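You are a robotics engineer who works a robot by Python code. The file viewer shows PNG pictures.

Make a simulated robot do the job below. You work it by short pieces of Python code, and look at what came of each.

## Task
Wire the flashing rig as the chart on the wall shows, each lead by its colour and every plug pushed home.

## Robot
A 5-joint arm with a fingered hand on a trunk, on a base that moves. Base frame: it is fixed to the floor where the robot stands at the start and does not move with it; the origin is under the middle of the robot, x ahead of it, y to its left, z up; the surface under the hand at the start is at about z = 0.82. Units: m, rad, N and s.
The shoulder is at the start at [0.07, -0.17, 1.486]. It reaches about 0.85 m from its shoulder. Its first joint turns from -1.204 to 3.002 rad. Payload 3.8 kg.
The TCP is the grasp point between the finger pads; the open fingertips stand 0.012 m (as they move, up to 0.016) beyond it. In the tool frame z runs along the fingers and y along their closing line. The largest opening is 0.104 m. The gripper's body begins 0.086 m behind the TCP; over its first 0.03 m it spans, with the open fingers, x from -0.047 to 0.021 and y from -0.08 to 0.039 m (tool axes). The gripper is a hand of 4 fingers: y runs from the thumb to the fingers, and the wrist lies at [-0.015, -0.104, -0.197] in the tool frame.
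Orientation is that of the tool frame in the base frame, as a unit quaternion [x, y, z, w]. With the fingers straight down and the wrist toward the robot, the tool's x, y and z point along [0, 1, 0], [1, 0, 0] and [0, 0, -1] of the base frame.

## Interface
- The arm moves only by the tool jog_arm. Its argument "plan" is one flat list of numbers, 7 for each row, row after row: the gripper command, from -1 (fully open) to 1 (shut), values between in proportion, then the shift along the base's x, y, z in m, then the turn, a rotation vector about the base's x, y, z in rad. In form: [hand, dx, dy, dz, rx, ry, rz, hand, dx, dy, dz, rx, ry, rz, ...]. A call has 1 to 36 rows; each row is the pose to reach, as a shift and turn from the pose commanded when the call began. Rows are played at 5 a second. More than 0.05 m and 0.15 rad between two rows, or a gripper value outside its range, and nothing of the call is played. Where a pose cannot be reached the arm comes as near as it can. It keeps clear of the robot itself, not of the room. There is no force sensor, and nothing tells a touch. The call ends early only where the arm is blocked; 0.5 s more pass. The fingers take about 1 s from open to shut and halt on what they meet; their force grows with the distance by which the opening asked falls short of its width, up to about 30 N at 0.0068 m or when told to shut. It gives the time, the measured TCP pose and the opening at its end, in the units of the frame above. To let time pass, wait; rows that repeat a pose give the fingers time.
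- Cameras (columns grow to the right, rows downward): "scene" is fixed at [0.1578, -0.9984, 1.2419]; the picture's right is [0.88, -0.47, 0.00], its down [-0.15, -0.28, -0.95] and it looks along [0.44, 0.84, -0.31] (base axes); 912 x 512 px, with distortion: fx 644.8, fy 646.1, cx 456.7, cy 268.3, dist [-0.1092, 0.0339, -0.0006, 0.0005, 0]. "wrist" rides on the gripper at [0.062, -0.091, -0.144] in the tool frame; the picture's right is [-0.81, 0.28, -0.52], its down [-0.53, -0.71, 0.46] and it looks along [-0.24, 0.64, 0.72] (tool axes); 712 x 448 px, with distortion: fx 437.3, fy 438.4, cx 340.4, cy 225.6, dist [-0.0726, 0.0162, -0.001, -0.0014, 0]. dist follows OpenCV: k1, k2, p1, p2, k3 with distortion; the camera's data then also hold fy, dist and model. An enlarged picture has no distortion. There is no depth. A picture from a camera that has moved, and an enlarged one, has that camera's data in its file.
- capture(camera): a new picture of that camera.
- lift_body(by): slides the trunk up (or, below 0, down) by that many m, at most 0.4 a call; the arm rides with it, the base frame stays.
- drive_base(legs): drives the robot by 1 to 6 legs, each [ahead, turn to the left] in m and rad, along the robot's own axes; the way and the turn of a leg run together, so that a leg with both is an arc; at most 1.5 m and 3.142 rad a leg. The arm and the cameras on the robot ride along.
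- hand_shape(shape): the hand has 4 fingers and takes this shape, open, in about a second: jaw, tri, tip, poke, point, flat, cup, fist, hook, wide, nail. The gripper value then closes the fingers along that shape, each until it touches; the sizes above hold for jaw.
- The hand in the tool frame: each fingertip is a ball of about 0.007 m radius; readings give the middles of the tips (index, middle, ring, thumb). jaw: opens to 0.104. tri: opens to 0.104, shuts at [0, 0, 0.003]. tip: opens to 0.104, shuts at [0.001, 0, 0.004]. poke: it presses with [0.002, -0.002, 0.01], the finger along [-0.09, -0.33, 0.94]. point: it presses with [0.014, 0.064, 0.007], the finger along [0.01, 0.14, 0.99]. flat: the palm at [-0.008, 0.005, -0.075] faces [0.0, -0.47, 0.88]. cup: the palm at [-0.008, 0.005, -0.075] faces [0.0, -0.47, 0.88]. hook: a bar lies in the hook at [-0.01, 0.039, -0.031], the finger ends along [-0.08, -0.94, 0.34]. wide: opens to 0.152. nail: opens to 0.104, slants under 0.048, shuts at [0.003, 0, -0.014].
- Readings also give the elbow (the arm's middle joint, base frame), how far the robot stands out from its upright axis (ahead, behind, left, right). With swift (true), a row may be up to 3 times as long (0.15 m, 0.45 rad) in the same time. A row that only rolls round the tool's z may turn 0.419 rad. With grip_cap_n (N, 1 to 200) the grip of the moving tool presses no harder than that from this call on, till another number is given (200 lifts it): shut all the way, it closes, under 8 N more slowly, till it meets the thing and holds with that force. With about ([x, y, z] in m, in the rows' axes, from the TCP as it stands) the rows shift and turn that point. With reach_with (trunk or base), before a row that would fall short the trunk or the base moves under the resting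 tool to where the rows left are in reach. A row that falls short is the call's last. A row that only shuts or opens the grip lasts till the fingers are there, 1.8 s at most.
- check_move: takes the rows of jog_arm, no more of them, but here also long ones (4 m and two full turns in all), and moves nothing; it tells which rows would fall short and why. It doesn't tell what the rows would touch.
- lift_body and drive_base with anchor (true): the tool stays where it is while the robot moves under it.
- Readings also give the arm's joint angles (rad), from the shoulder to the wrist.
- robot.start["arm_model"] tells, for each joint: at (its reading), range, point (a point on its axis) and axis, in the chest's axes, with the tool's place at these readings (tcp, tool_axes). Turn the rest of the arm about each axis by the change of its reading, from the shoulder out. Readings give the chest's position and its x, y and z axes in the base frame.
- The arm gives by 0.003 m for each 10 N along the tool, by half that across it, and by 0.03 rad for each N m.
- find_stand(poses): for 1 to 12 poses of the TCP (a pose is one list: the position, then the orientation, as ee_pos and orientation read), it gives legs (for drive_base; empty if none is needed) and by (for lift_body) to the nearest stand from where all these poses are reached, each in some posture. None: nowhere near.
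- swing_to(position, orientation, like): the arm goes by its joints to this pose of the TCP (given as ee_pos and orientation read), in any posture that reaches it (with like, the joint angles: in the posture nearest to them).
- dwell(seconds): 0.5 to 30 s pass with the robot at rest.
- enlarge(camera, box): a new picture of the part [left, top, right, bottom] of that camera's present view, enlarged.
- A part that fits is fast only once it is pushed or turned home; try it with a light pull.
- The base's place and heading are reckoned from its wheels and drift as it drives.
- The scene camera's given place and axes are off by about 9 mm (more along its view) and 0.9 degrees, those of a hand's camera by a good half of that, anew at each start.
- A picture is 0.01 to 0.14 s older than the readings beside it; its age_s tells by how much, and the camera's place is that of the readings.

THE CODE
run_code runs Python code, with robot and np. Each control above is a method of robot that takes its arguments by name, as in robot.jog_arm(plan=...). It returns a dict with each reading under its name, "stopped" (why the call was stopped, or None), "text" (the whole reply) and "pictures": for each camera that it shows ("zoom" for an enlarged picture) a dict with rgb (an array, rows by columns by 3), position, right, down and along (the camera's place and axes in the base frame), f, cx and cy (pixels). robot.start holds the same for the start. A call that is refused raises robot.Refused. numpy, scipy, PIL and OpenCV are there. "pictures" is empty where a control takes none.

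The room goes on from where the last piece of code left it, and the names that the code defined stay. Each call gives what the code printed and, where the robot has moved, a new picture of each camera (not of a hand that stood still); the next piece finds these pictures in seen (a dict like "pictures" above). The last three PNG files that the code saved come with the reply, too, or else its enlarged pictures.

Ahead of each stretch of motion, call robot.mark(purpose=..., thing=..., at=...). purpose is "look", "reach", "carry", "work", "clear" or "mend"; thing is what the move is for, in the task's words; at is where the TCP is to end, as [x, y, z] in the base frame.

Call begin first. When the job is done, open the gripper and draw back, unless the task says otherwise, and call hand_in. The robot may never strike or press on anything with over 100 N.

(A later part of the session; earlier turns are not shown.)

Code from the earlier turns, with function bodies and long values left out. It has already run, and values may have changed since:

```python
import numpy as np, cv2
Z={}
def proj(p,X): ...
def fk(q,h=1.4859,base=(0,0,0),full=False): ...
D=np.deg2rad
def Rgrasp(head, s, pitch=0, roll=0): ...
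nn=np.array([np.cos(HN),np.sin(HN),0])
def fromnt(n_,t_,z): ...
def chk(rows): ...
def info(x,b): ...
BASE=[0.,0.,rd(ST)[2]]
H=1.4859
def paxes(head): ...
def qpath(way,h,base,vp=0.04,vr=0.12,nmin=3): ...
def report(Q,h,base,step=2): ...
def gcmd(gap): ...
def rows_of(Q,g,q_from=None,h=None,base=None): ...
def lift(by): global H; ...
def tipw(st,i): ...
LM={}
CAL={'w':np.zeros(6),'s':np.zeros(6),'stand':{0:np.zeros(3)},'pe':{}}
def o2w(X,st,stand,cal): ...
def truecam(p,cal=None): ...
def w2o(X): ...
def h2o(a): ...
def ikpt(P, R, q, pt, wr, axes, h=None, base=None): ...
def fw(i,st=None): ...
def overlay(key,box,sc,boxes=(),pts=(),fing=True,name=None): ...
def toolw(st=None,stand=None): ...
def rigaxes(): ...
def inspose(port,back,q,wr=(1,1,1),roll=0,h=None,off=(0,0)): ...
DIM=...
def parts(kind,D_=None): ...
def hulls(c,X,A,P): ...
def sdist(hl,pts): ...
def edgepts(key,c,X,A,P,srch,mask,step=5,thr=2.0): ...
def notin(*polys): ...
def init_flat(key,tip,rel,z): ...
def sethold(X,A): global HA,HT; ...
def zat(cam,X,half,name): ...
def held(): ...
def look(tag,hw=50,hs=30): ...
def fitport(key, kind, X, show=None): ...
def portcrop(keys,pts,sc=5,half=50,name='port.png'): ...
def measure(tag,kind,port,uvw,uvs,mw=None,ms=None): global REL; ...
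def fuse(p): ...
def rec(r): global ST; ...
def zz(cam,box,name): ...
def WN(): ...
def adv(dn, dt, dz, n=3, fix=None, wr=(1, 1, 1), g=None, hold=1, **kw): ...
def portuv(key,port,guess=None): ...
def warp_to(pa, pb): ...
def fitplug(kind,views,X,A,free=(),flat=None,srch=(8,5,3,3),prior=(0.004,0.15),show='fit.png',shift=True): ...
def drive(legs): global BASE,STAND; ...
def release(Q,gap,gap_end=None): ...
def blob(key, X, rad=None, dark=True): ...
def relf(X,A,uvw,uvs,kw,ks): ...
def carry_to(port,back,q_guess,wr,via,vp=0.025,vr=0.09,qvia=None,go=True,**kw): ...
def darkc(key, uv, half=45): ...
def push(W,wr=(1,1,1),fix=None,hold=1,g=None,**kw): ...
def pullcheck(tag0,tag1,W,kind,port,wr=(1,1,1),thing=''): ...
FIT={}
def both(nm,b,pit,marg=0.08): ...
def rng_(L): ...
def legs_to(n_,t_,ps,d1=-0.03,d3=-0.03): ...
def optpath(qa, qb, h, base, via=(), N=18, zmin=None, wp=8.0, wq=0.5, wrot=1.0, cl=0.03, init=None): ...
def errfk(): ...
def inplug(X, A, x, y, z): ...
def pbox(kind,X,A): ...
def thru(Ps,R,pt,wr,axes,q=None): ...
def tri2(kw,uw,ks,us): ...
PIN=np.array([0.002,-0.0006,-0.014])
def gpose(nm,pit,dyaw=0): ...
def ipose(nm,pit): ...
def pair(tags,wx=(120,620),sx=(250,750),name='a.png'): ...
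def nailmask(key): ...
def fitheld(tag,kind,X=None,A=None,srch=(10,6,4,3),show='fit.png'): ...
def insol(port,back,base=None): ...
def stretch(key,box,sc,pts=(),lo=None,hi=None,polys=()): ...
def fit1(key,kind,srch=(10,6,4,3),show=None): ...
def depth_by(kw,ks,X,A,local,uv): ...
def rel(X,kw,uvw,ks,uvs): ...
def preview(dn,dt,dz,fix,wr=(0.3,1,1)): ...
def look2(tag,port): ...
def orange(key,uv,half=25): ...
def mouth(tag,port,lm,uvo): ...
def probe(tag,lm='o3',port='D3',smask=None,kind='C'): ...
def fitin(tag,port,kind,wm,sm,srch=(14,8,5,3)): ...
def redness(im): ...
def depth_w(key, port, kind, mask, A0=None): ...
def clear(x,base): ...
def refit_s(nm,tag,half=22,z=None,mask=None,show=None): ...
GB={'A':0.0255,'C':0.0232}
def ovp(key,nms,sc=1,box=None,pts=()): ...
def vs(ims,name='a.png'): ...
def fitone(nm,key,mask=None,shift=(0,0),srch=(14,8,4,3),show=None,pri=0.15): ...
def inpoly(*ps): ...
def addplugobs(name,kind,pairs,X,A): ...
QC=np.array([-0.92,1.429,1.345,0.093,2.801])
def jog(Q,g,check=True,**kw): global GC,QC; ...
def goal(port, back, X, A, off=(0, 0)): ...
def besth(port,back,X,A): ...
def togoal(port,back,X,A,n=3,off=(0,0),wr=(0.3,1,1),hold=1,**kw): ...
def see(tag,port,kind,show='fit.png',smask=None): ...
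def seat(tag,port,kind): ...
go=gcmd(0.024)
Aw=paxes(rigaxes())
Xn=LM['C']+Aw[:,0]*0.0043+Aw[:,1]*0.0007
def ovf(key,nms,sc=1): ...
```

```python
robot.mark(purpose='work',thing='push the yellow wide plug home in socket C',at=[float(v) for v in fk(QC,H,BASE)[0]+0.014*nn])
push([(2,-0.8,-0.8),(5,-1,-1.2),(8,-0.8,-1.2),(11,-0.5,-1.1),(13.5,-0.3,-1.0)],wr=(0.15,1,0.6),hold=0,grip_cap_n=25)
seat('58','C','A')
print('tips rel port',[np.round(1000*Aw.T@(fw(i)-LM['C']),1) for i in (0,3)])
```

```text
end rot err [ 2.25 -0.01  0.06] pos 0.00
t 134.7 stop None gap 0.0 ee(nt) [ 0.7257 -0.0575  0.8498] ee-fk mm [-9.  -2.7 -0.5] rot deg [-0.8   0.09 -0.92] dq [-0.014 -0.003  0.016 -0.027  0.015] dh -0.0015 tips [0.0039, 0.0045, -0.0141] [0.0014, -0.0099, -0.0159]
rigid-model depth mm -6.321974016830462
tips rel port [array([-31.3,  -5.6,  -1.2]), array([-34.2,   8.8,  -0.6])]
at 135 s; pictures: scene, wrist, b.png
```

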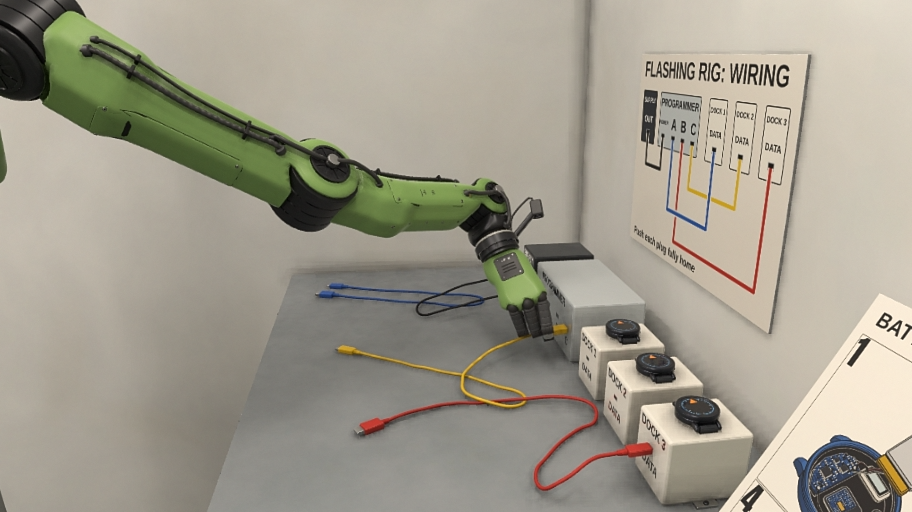

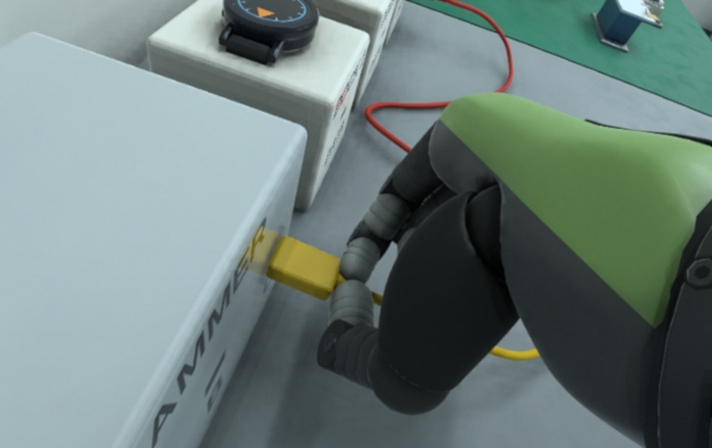

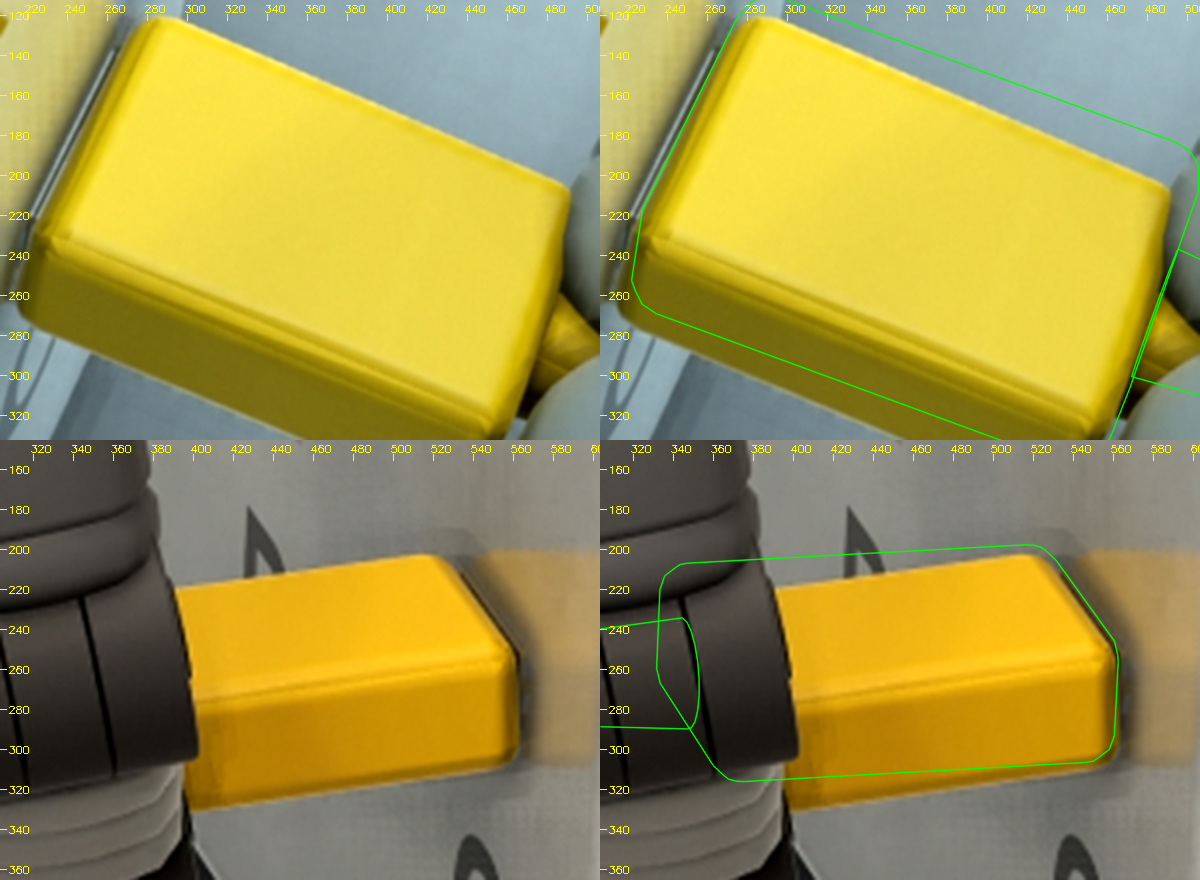

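```python
push([(0.3,0,1.3),(0.8,0,2.6)],wr=(0.15,1,0.6),hold=0,grip_cap_n=25)
seat('59','C','A')
print('tips rel port',[np.round(1000*Aw.T@(fw(i)-LM['C']),1) for i in (0,3)])
```

```text
end rot err [-0.05  0.   -0.  ] pos 0.00
t 135.4 stop None gap 0.0 ee(nt) [ 0.7259 -0.0569  0.8522] ee-fk mm [-9.6 -2.1 -0.7] rot deg [-0.9   0.17 -0.83] dq [-0.016 -0.005  0.019 -0.032  0.016] dh -0.0015 tips [0.0039, 0.0045, -0.0141] [0.0014, -0.0099, -0.0159]
rigid-model depth mm -6.485022625834733
tips rel port [array([-31.5,  -5.3,   1.3]), array([-34.3,   9.2,   1.9])]
at 135 s; pictures: scene, wrist, b.png
```

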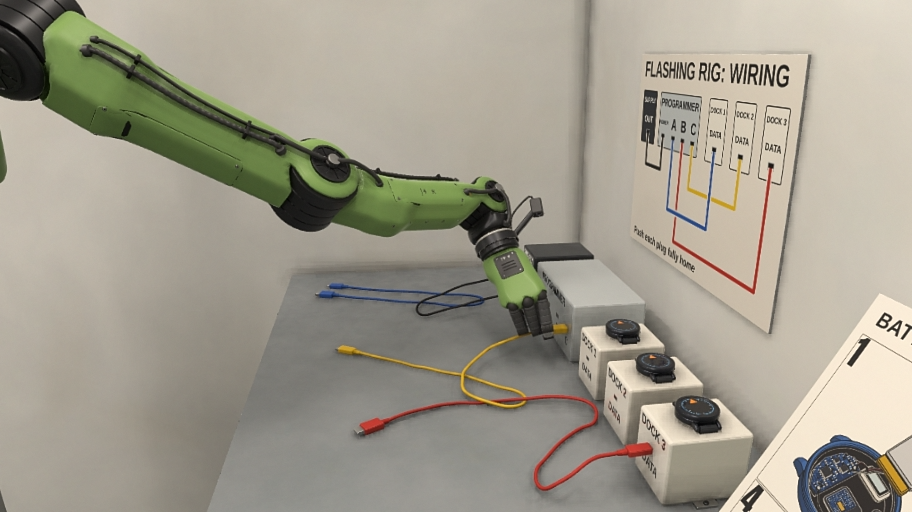

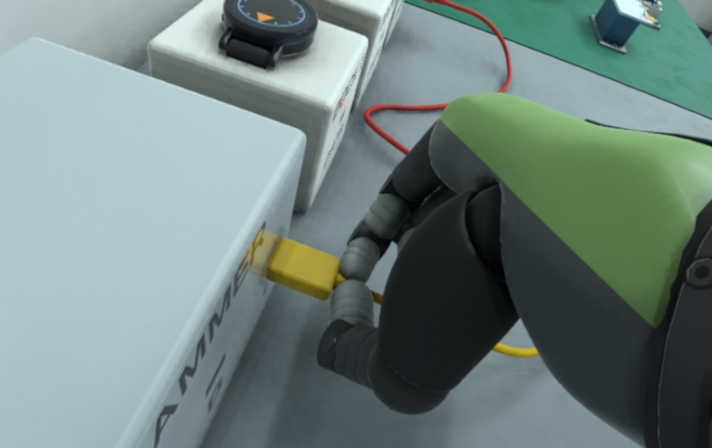

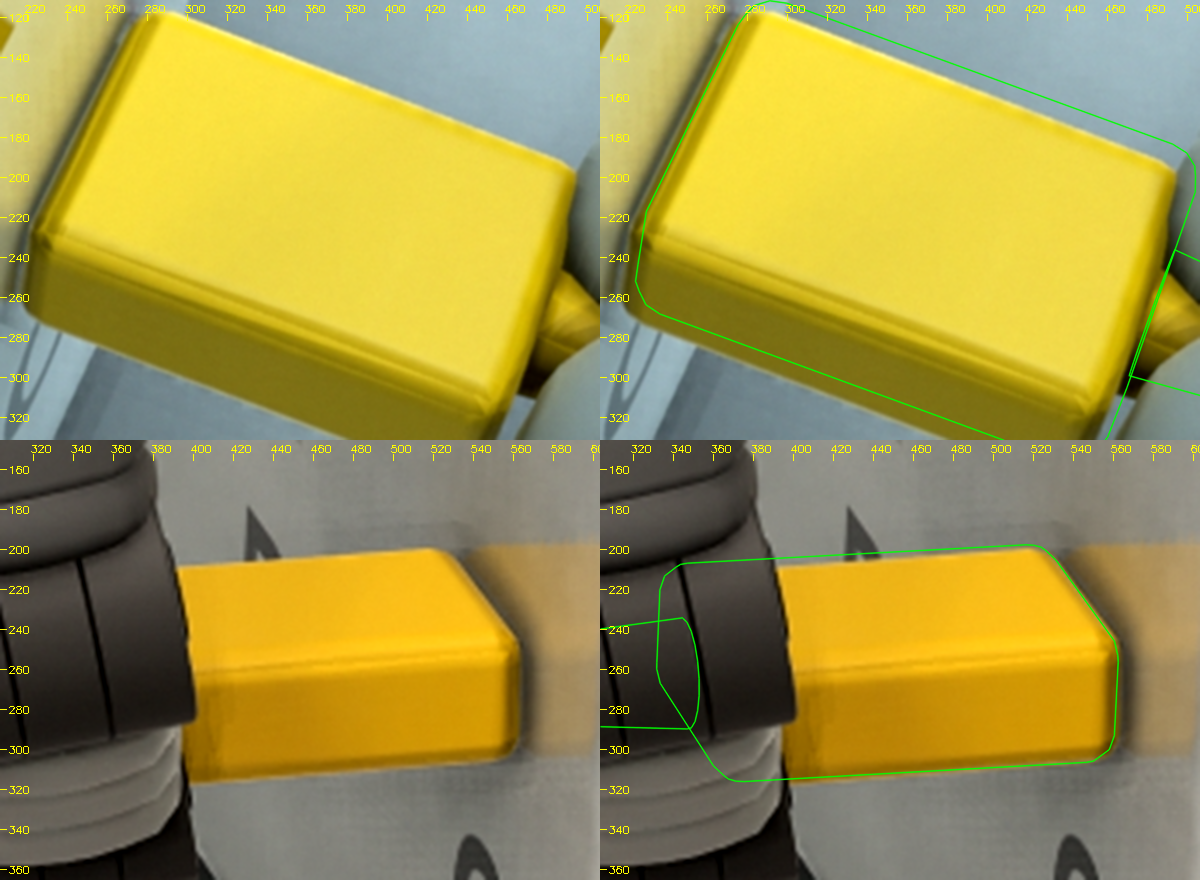

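```python
robot.mark(purpose='work',thing='light pull: yellow wide plug in socket C',at=[float(v) for v in fk(QC,H,BASE)[0]-0.013*nn])
push([(-4,0,-0.6),(-8,0,-1.3),(-11,0,-1.8),(-13,0,-2)],wr=(0.15,1,0.6),hold=0,grip_cap_n=25)
seat('60','C','A')
print('tips rel port',[np.round(1000*Aw.T@(fw(i)-LM['C']),1) for i in (0,3)])
```

```text
end rot err [-2.02  0.   -0.05] pos 0.00
t 136.8 stop None gap 0.0 ee(nt) [ 0.7227 -0.0571  0.8495] ee-fk mm [ 0.2 -1.9 -1.5] rot deg [ 0.06  0.09 -0.73] dq [ 0.003  0.001 -0.014  0.003  0.006] dh 0.0017 tips [0.0035, 0.0038, -0.0127] [0.0036, -0.0099, -0.0153]
rigid-model depth mm -9.242083248548102
tips rel port [array([-34.1,  -4.2,  -1.9]), array([-34.8,   9.6,   0. ])]
at 137 s; pictures: scene, wrist, b.png
```

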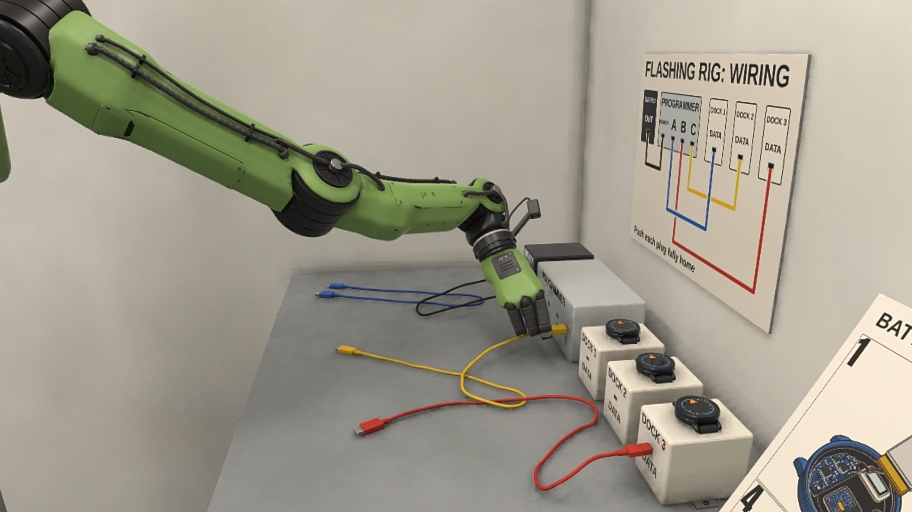

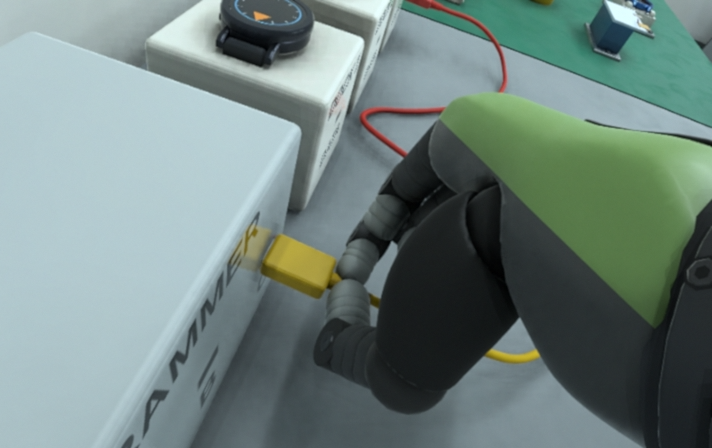

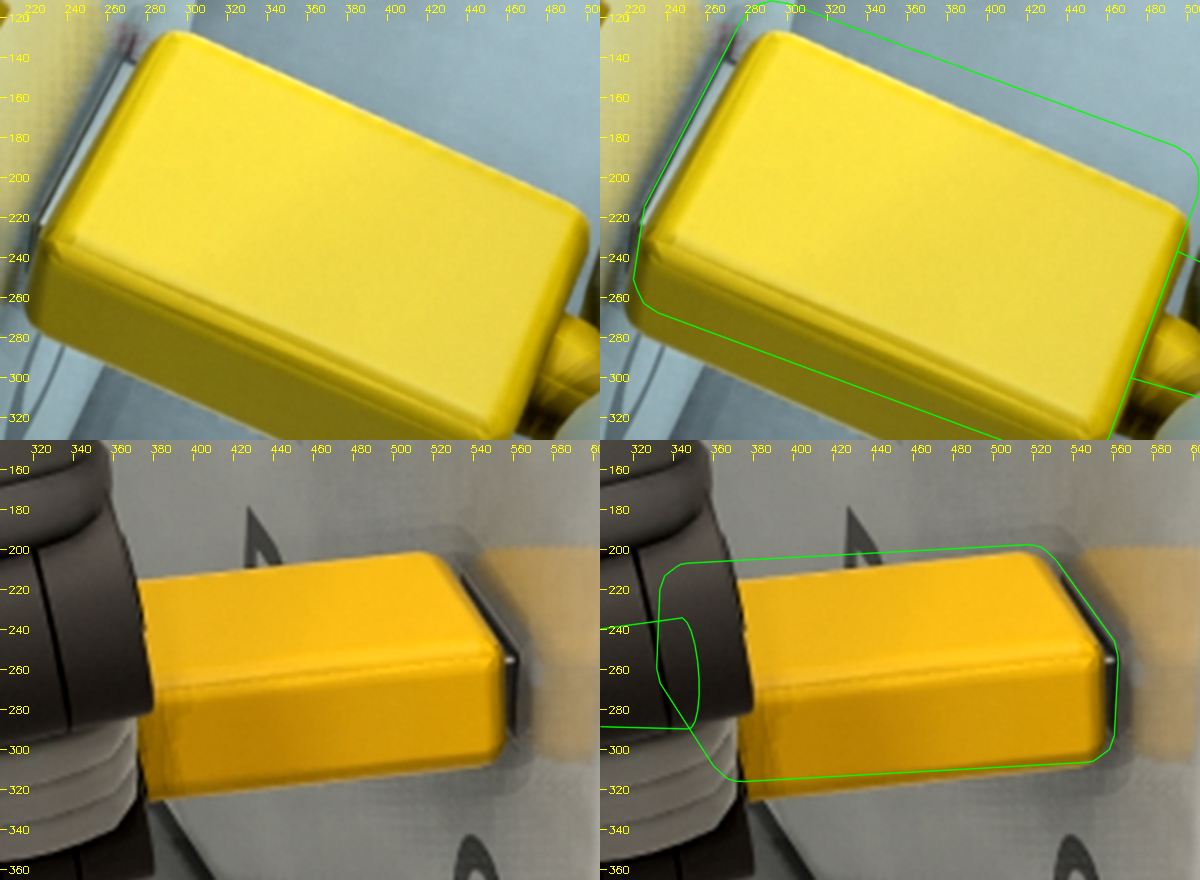

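```python
robot.mark(purpose='work',thing='seat the yellow wide plug in socket C',at=[float(v) for v in fk(QC,H,BASE)[0]+0.003*nn])
push([(1.5,-0.3,0.8),(3,-0.6,1.5)],wr=(0.15,1,0.6),hold=0,grip_cap_n=25)
seat('61','C','A')
print('tips rel port',[np.round(1000*Aw.T@(fw(i)-LM['C']),1) for i in (0,3)])
def flush(port,kind,tag,half=14):
    zat('scene',LM[port]-0.008*nn,half,tag);c=truecam(Z[tag]);Aw=paxes(rigaxes());u,v=proj(c,LM[port]-0.006*nn)[0].astype(int);box=np.array([u-150,v-110,u+150,v+110])
    return np.hstack([stretch(tag,box,2),stretch(tag,box,2,polys=[V for V,E in hulls(c,LM[port]+Aw[:,0]*DIM[kind]['Lt']/1000,Aw,parts(kind))[1:2]])])
vs([flush('D3','C','s61d'),flush('C','A','s61c')],'a.png')
```

```text
end rot err [ 0.28 -0.    0.01] pos 0.00
t 137.8 stop None gap 0.0 ee(nt) [ 0.7236 -0.0584  0.8505] ee-fk mm [-1.9 -2.7 -1.9] rot deg [-0.26  0.32 -0.74] dq [-0.002 -0.001 -0.004 -0.007  0.008] dh 0.0006 tips [0.0035, 0.0038, -0.0127] [0.0019, -0.0101, -0.0149]
rigid-model depth mm -9.133933887276783
tips rel port [array([-34. ,  -5.1,  -1.7]), array([-36.2,   8.9,  -0.7])]
at 138 s; pictures: scene, wrist, b.png, a.png
```

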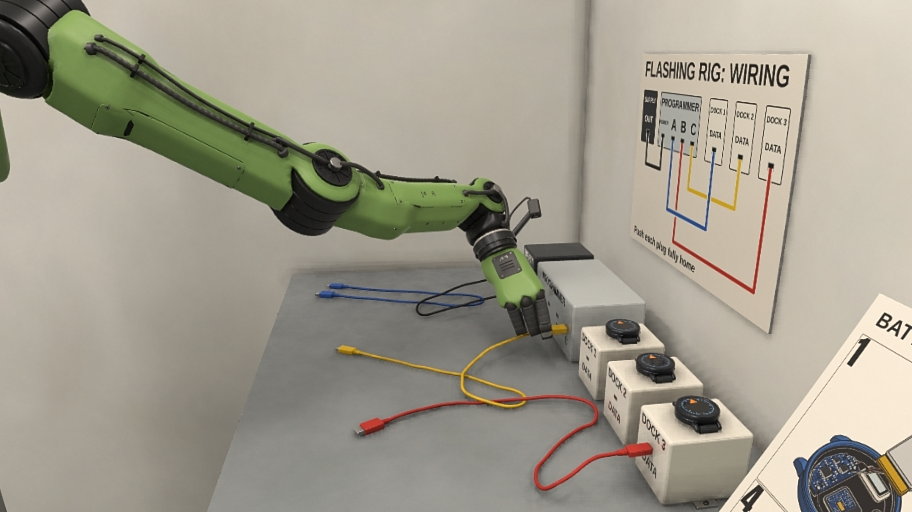

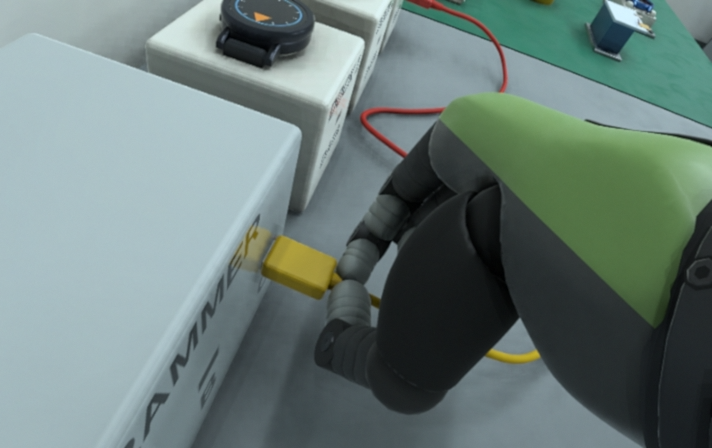

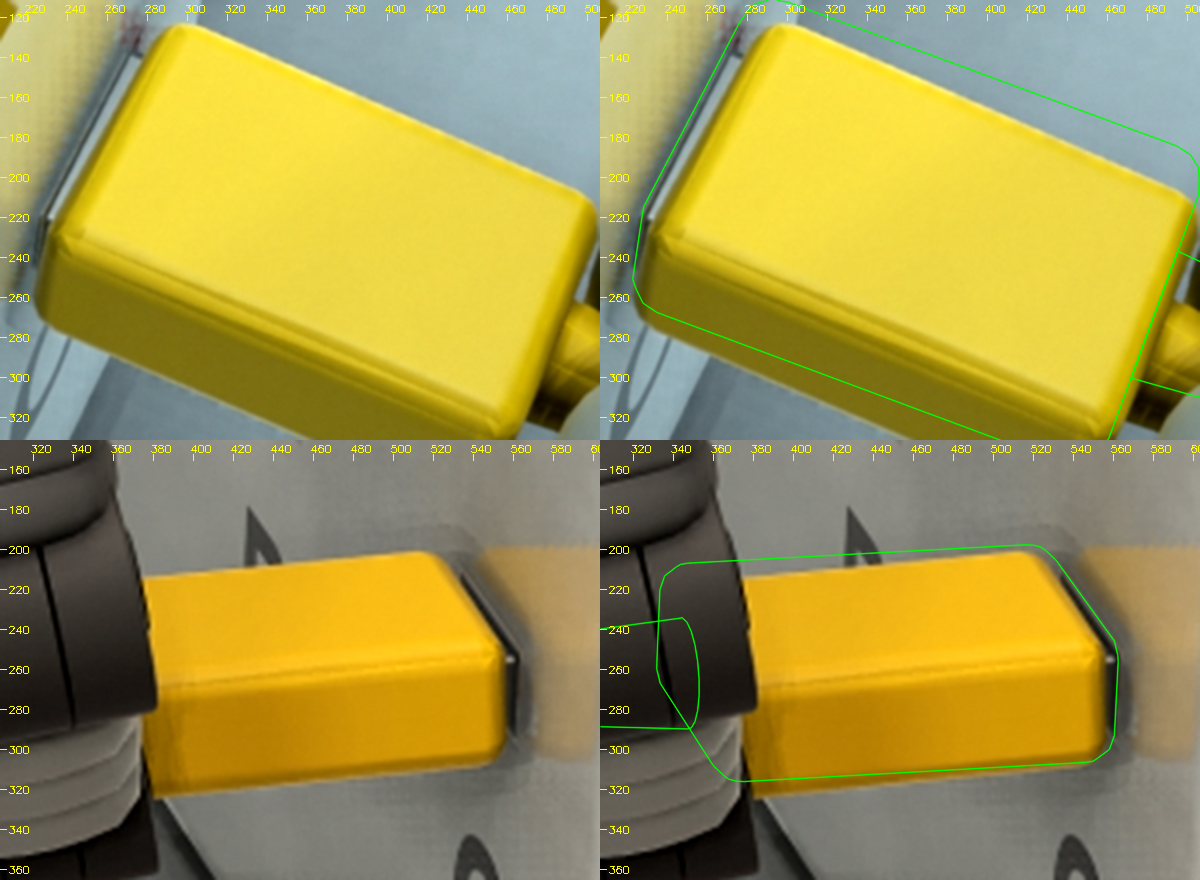

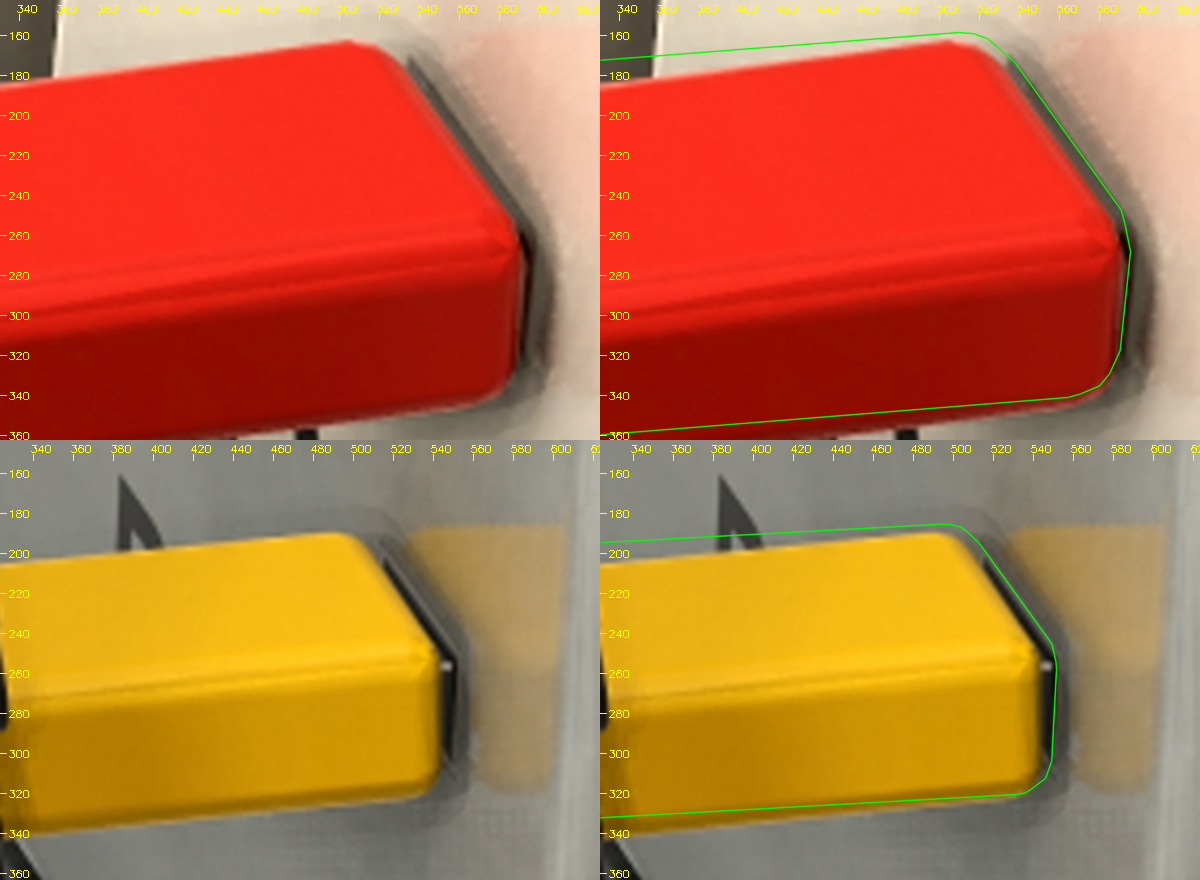

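```python
robot.mark(purpose='mend',thing='push the yellow wide plug home again in socket C',at=[float(v) for v in fk(QC,H,BASE)[0]+0.0105*nn])
push([(3,0,0.6),(6,0.1,0.9),(8.5,0.2,1.0),(10.5,0.3,1.1)],wr=(0.15,1,0.6),hold=1,grip_cap_n=25)
seat('62','C','A')
print('tips rel port',[np.round(1000*Aw.T@(fw(i)-LM['C']),1) for i in (0,3)])
im62=flush('C','A','s62c');vs([im62],'a.png')
print([k for k in Z if k[1:3] in ('41','42','43','44')])
```

```text
end rot err [ 1.74 -0.01  0.05] pos 0.00
t 138.9 stop None gap 0.0 ee(nt) [ 0.7254 -0.0579  0.8529] ee-fk mm [-10.6  -2.8  -0.6] rot deg [-0.85  0.44 -0.69] dq [-0.014 -0.008  0.01  -0.02   0.01 ] dh 0.0004 tips [0.0044, 0.0051, -0.0131] [0.0019, -0.0101, -0.0149]
rigid-model depth mm -6.51152060440101
tips rel port [array([-30.7,  -6.4,   1.3]), array([-33.6,   8.9,   1.8])]
['W41', 'w41', 's41', 'W42', 'w42', 's42', 'W43', 'w43', 's43', 'W44', 'w44', 's44', 's44y']
at 139 s; pictures: scene, wrist, b.png, a.png
```

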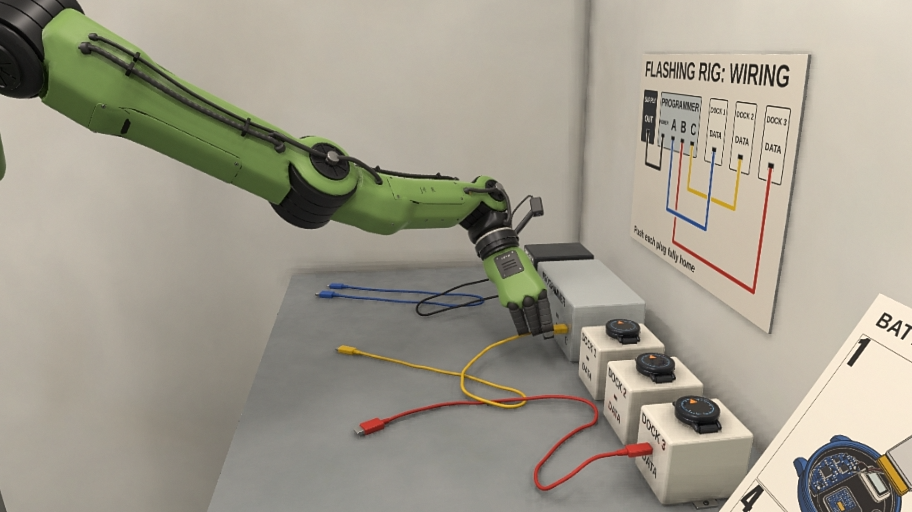

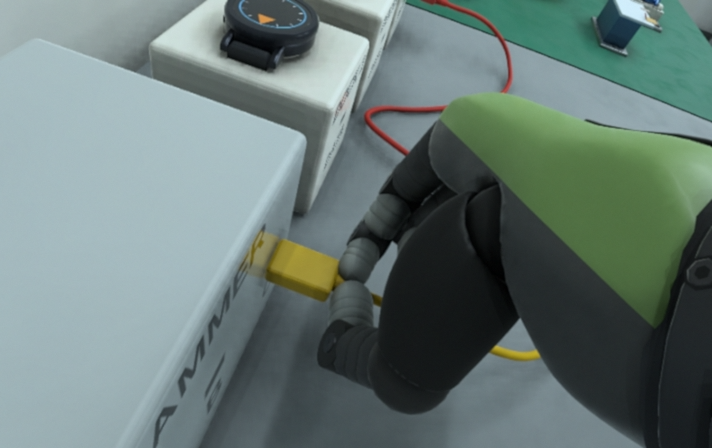

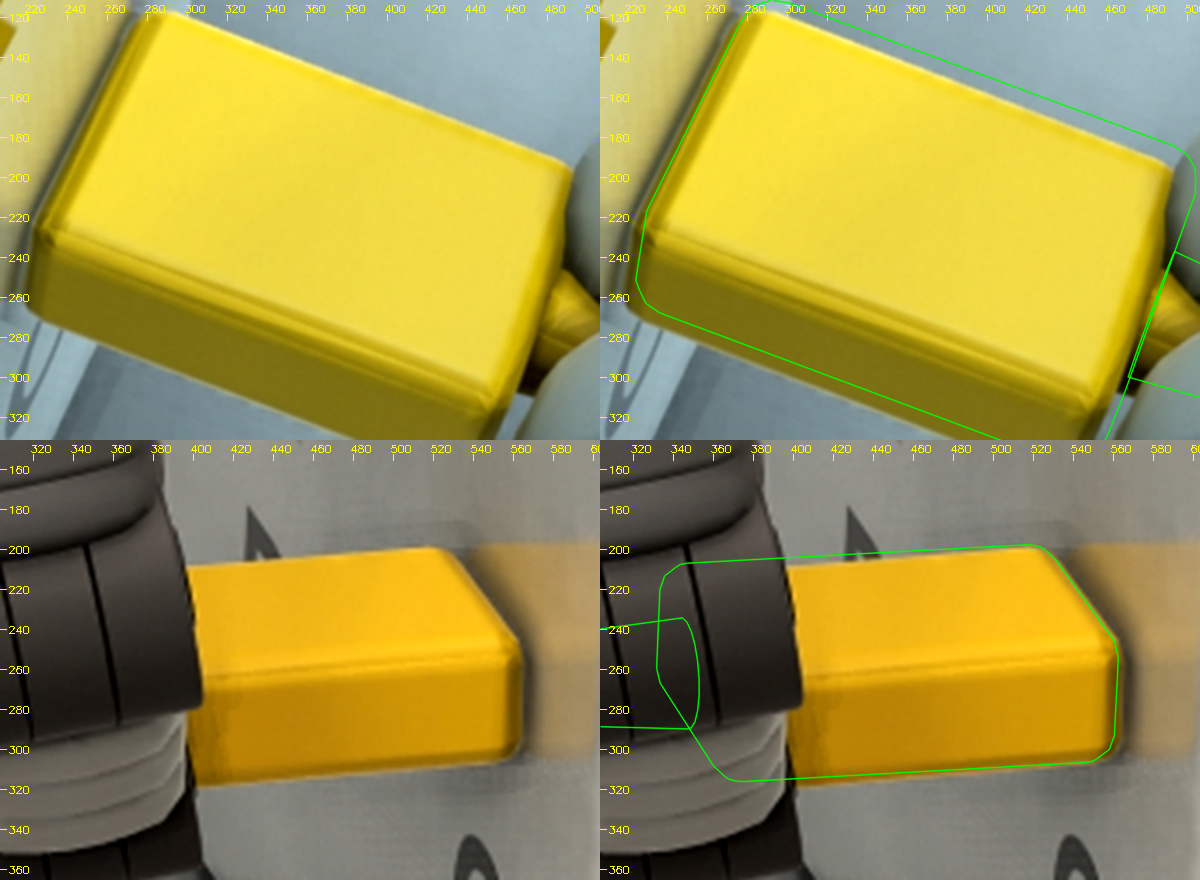

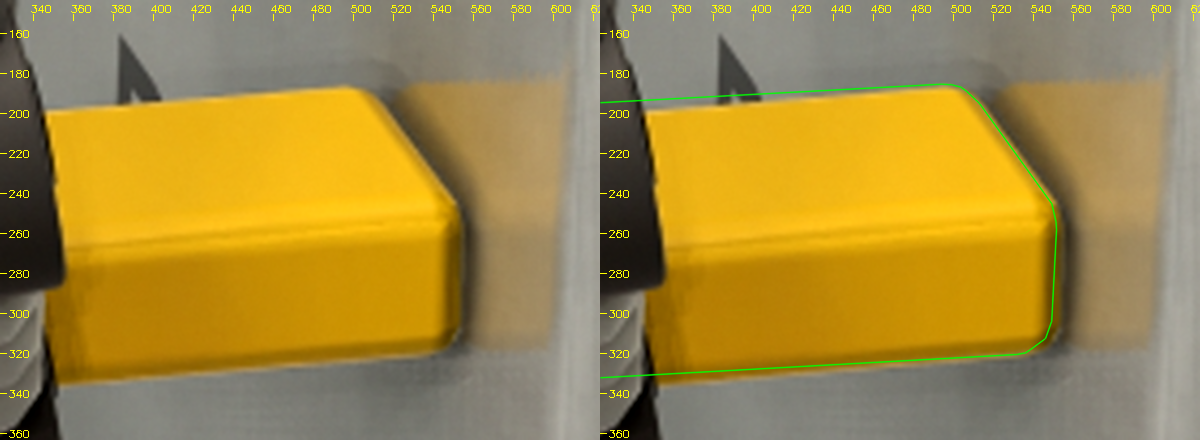

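```python
GB['C']=0.0245
zat('scene',FIT['yC'][0]-0.02*FIT['yC'][1][:,0],22,'s62y')
FIT['yC']=fitone('yC','s62y',show='fit.png')[:2]
for psi in (34,36,38,40,42,44):
    b=(BASE[0],BASE[1],D(psi))
    for pit in (22,):
        g,i=both('yC',b,pit)
        print(psi,pit,'G',[info(x,b) for x in g],'\n       I',[info(x,b) for x in i])
print(H,QC)
```

```text
fit C n 131 med|r| 0.25 tip [0.4197 0.0139 0.8238] head 150.55 pitch -0.03 roll -0.00 ray miss mm 0.00
34 22 G ['q=[-0.77  1.94  2.07 -0.1   2.13] h=1.13 sv=0.108 dn=0.5 dt=9.4 dz=-7.7 cl=0.03'] 
       I ['q=[ 0.39  0.81  0.93 -1.55  2.25] h=1.28 sv=0.092 dn=-1.1 dt=-1.0 dz=0.6 cl=0.03']
36 22 G ['q=[-0.8   1.87  2.05 -0.12  2.07] h=1.16 sv=0.106 dn=0.6 dt=11.5 dz=-10.2 cl=0.03'] 
       I ['q=[ 0.38  0.8   0.8  -1.44  2.29] h=1.32 sv=0.082 dn=-1.3 dt=-0.9 dz=0.8 cl=0.03']
38 22 G ['q=[-0.82  1.79  2.02 -0.12  2.02] h=1.17 sv=0.105 dn=0.6 dt=14.4 dz=-13.7 cl=0.03'] 
       I ['q=[ 0.38  0.8   0.68 -1.34  2.31] h=1.34 sv=0.073 dn=-1.5 dt=-0.9 dz=1.0 cl=0.03']
40 22 G ['q=[-0.84  1.72  1.99 -0.12  1.97] h=1.19 sv=0.104 dn=0.7 dt=16.6 dz=-16.7 cl=0.03'] 
       I ['q=[ 0.39  0.8   0.55 -1.24  2.33] h=1.36 sv=0.064 dn=-1.8 dt=-0.8 dz=1.2 cl=0.03']
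42 22 G ['q=[-0.86  1.64  1.96 -0.11  1.92] h=1.21 sv=0.104 dn=0.6 dt=14.3 dz=-15.1 cl=0.03'] 
       I ['q=[ 0.41  0.81  0.43 -1.16  2.34] h=1.37 sv=0.058 dn=-2.2 dt=-0.7 dz=1.5 cl=0.03']
44 22 G ['q=[-0.87  1.57  1.93 -0.1   1.88] h=1.23 sv=0.104 dn=0.5 dt=10.2 dz=-11.2 cl=0.03'] 
       I ['q=[ 0.44  0.82  0.3  -1.07  2.34] h=1.38 sv=0.053 dn=-2.8 dt=-0.5 dz=1.9 cl=0.03']
1.2752102581711204 [ 0.5406  0.8525  0.6245 -1.5819  2.3756]
at 139 s; pictures: fit.png
```

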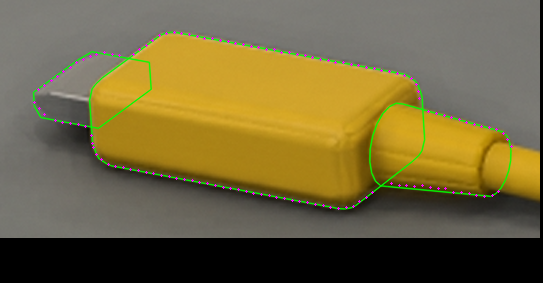

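```python
g,i=both('yC',BASE,22);print([info(x,BASE) for x in g]);hG=g[0][5];qG=g[0][:5]
robot.mark(purpose='clear',thing='yellow lead, wide plug in socket C',at=[float(v) for v in fk(QC,H,BASE)[0]-0.018*nn+[0,0,0.012+hG-H]])
go=gcmd(0.023)
push([(-6,0,-0.6),(-7.5,0,-0.8),(-13,0,2),(-18,0,11)],wr=(0.15,1,0.6),hold=0,g=[1,go,go,go])
lift(hG-H)
im63=flush('C','A','s63c');vs([im62,im63],'a.png')
```

```text
['q=[-0.89  1.25  1.73 -0.01  1.68] h=1.30 sv=0.108 dn=0.4 dt=2.7 dz=-3.6 cl=0.03']
end rot err [-3.61 -0.   -0.08] pos 0.00
t 140.2 stop None gap 0.0239 ee(nt) [ 0.7158 -0.057   0.8639] ee-fk mm [-2.1 -1.3 -0.7] rot deg [-0.29  0.18 -0.6 ] dq [ 0.003 -0.001 -0.006 -0.009  0.004] dh -0.0001 tips [0.0019, 0.0199, -0.0129] [0.0026, -0.0187, -0.0151]
t 141.2 stop None gap 0.0236 ee(nt) [ 0.7166 -0.0575  0.8881] ee-fk mm [-1.3 -1.7 -1.1] rot deg [-0.18  0.32 -0.7 ] dq [ 0.003 -0.001 -0.006 -0.007  0.004] dh 0.0013 tips [0.0024, 0.0192, -0.0126] [0.0026, -0.0187, -0.0151]
at 141 s; pictures: scene, wrist, a.png
```

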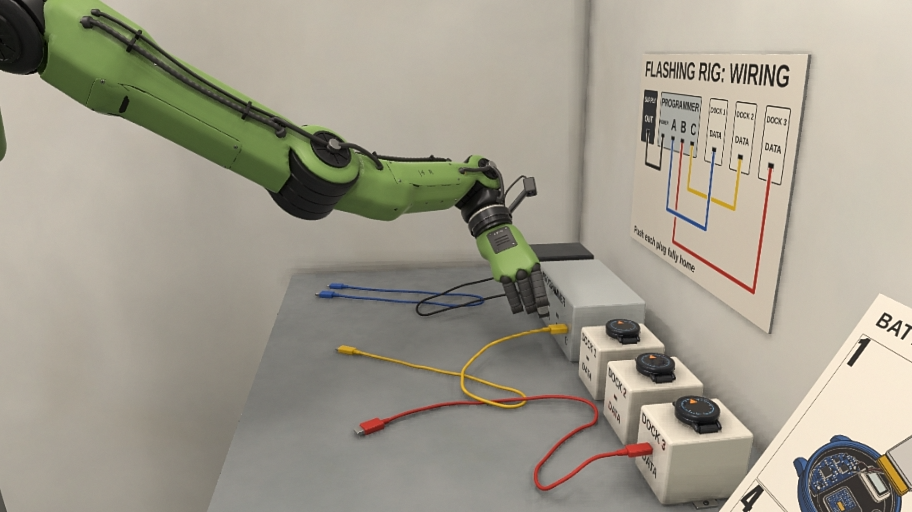

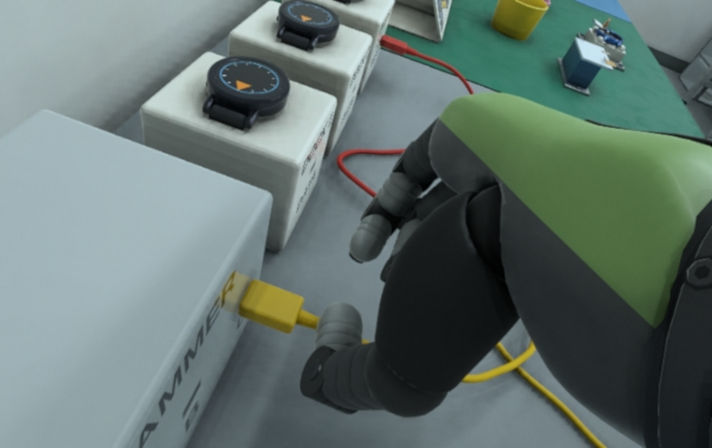

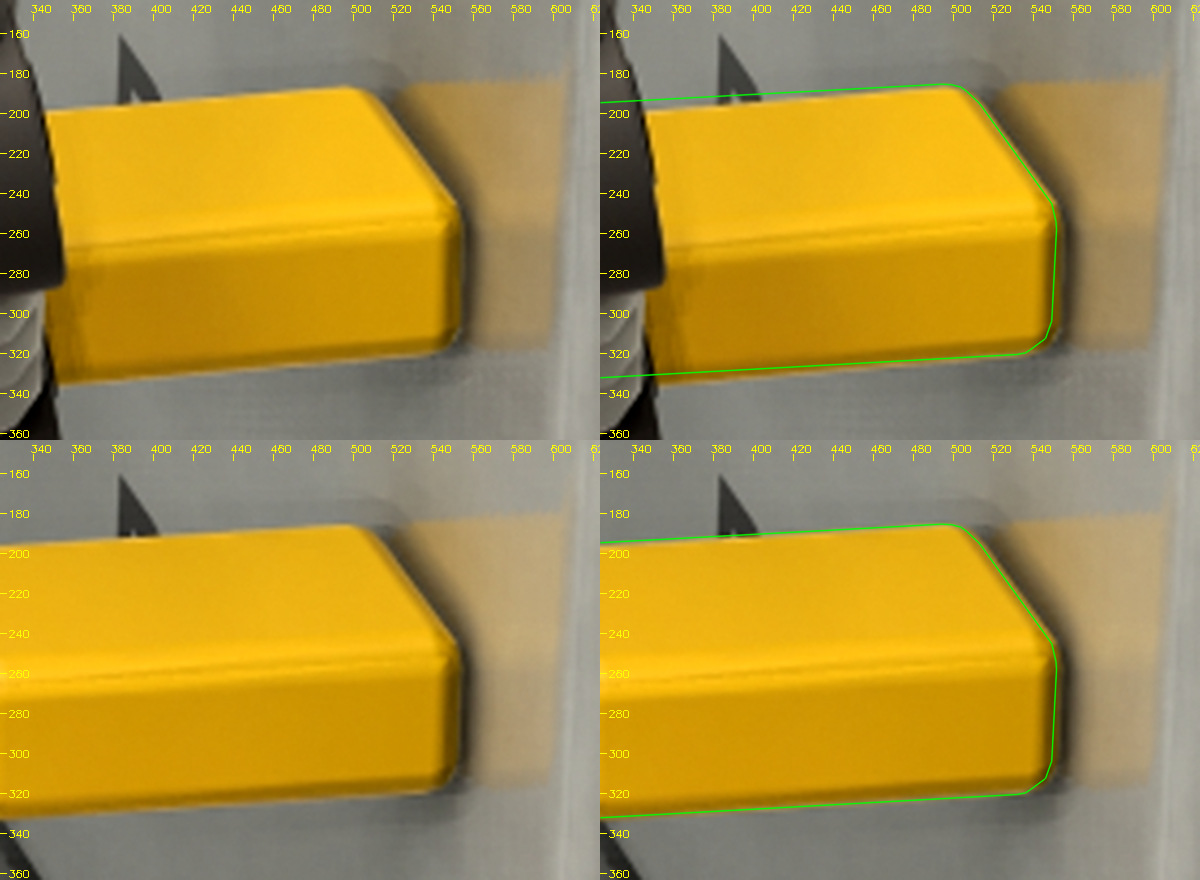

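```python
def flushk(key,port,kind,sc=2,hw=110,hh=80):
    c=truecam(Z[key]);Aw=paxes(rigaxes());u,v=proj(c,LM[port]-0.008*nn)[0].astype(int);box=np.array([max(u-hw,0),max(v-hh,0),max(u-hw,0)+2*hw,max(v-hh,0)+2*hh])
    return stretch(key,box,sc,polys=[V for V,E in hulls(c,LM[port]+Aw[:,0]*DIM[kind]['Lt']/1000,Aw,parts(kind))[1:2]])
zat('scene',LM['D3']-0.015*nn,26,'s63d')
vs([np.hstack([flushk('s42','D3','C'),flushk('s43','D3','C')]),np.hstack([flushk('s44','D3','C'),flushk('s63d','D3','C')]),np.hstack([flushk('w43','D3','C'),flushk('w44','D3','C')])],'a.png')
vs([flush('OUT','k','s63o',10),flush('POWER','k','s63p',10)],'b.png')
```

```text
at 141 s; pictures: a.png, b.png
```

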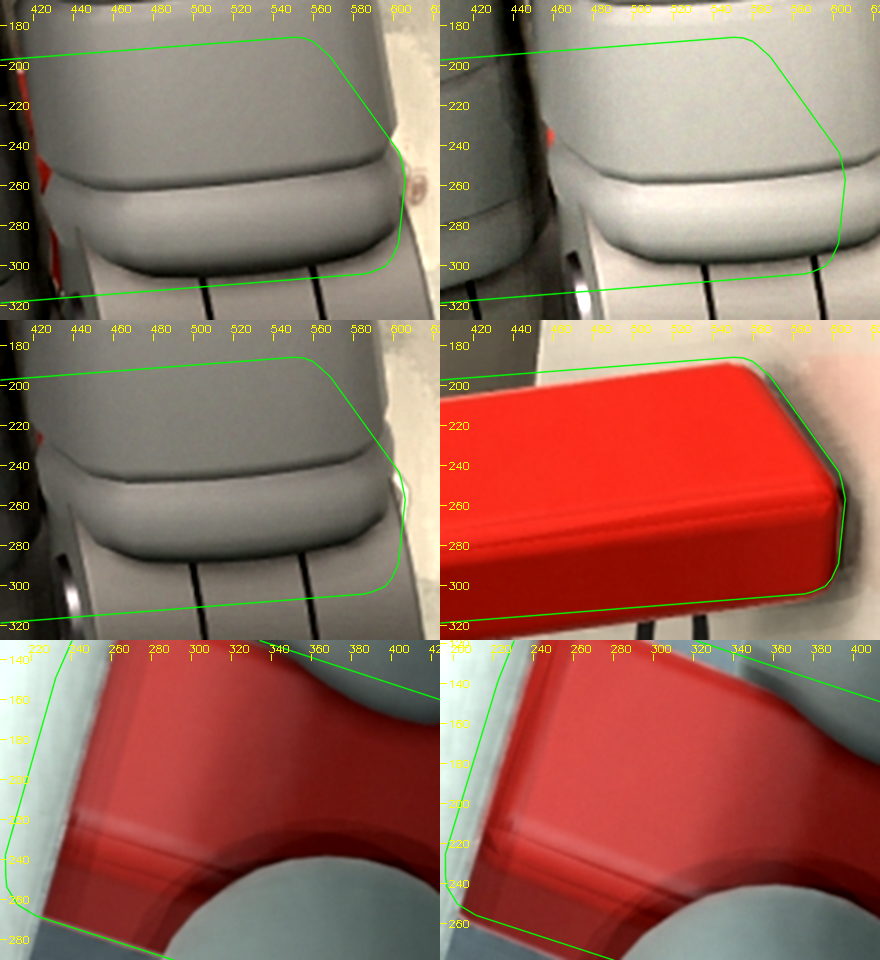

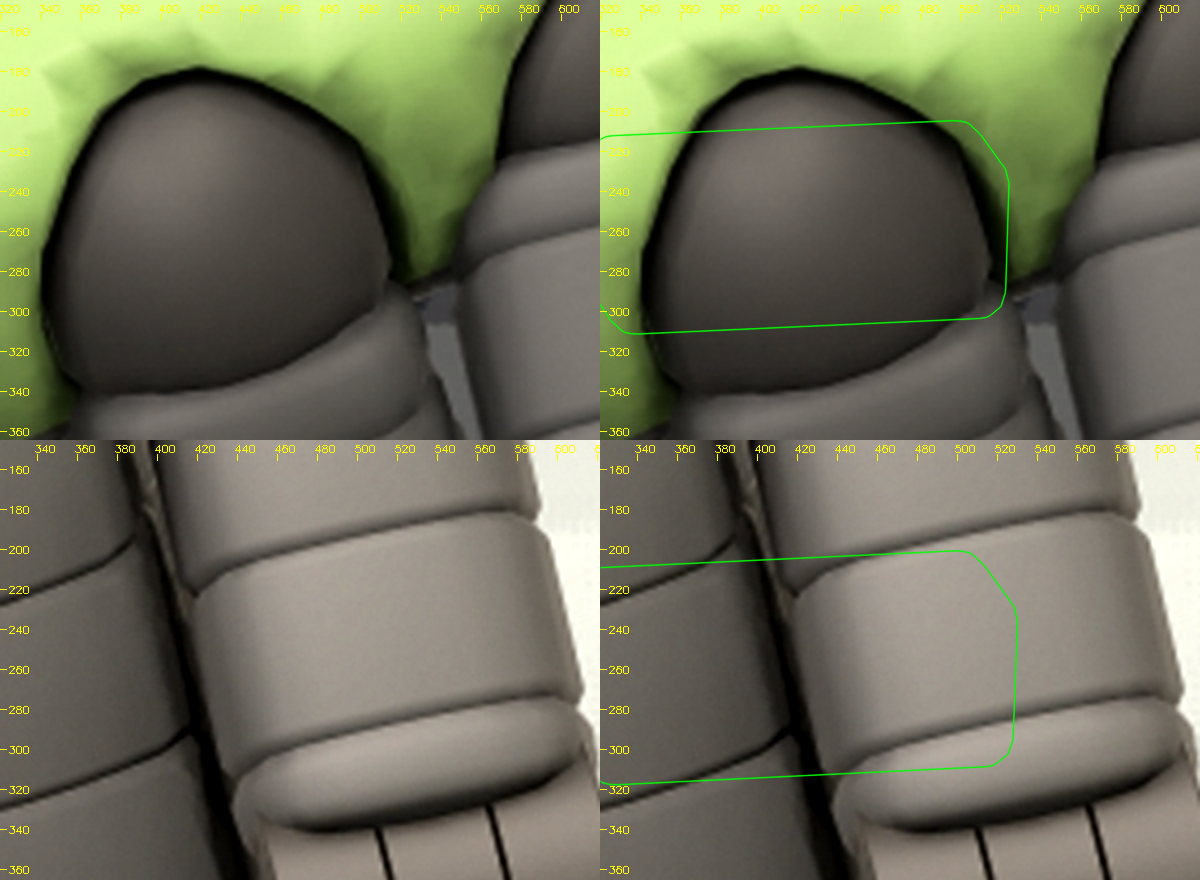

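```python
X,A=FIT['yC'];hd=h2o(np.arctan2(A[1,0],A[0,0]));E0=fromnt(-0.0015,-0.0018,-0.0005)
Pg=inplug(X,A,-24.5,0,8.6)-E0;Rg=Rgrasp(hd,1,D(22))
qh,e,er=ikpt(Pg+[0,0,0.022],Rg,qG,PIN,(1,0.15,0.7),paxes(hd));print(qh,e,er)
pa,pb=fk(QC,H,BASE)[0],fk(qh,H,BASE)[0]
way=optpath(QC,qh,H,BASE,zmin=lambda p:min(0.888,pb[2]+0.7*np.linalg.norm((p-pb)[:2])),xpen=lambda p,R:[60*max(0,p@nn-pa@nn-0.02*(R[:,0]@nn-0.93))])
Q=qpath(way,H,BASE,vp=0.04,vr=0.135);report(Q,H,BASE,2);print(chk(rows_of(Q,gcmd(0.024))),Q[:,4].max())
```

```text
[-0.8599  1.2414  1.5627  0.3805  1.8394] 3.083901809165367e-05 [  0.3325 -16.2504   1.0149]
0 [ 0.42  0.85  0.84 -1.72  2.39] [ 0.717 -0.052  0.889] cl 0.063 xhead 4 z [ 0.37 -0.05 -0.93]
2 [ 0.25  0.85  1.09 -1.71  2.39] [ 0.706 -0.033  0.888] cl 0.073 xhead 16 z [ 0.43  0.02 -0.9 ]
4 [ 0.06  0.88  1.34 -1.61  2.39] [ 0.692 -0.011  0.888] cl 0.085 xhead 31 z [ 0.47  0.14 -0.87]
6 [-0.13  0.93  1.52 -1.45  2.4 ] [0.675 0.009 0.888] cl 0.095 xhead 46 z [ 0.46  0.29 -0.84]
8 [-0.3   1.01  1.63 -1.24  2.43] [0.656 0.028 0.888] cl 0.095 xhead 61 z [ 0.39  0.43 -0.82]
10 [-0.46  1.11  1.68 -0.98  2.47] [0.636 0.045 0.888] cl 0.093 xhead 76 z [ 0.26  0.53 -0.81]
12 [-0.59  1.24  1.68 -0.7   2.51] [0.614 0.062 0.888] cl 0.093 xhead 89 z [ 0.08  0.58 -0.81]
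14 [-0.69  1.35  1.64 -0.41  2.52] [0.589 0.074 0.888] cl 0.093 xhead 101 z [-0.13  0.57 -0.81]
16 [-0.75  1.42  1.57 -0.1   2.48] [0.561 0.077 0.889] cl 0.091 xhead 112 z [-0.33  0.51 -0.8 ]
18 [-0.79  1.44  1.52  0.19  2.38] [0.526 0.069 0.89 ] cl 0.089 xhead 124 z [-0.5   0.42 -0.76]
20 [-0.83  1.39  1.51  0.39  2.15] [0.477 0.041 0.878] cl 0.075 xhead 140 z [-0.59  0.31 -0.74]
22 [-0.85  1.27  1.55  0.39  1.89] [0.441 0.009 0.845] cl 0.047 xhead 150 z [-0.56  0.29 -0.78]
23 [-0.86  1.24  1.56  0.38  1.84] [0.435 0.003 0.839] cl 0.041 xhead 152 z [-0.55  0.29 -0.79]
would fall short: row 18, 19, 20, 21, 22, 23, 24 (row 18: the arm can't take that pose from this posture; short by 0.017 m and 0.14 rad; no clear posture reaches the last pose from here; it does with the tool turned by [-0.471, -0.017, 0.227] rad about the base axes; with reach_with the robot looks for a place from which the rows are in reach) 2.524792170261012
at 141 s; pictures: scene, wrist
```

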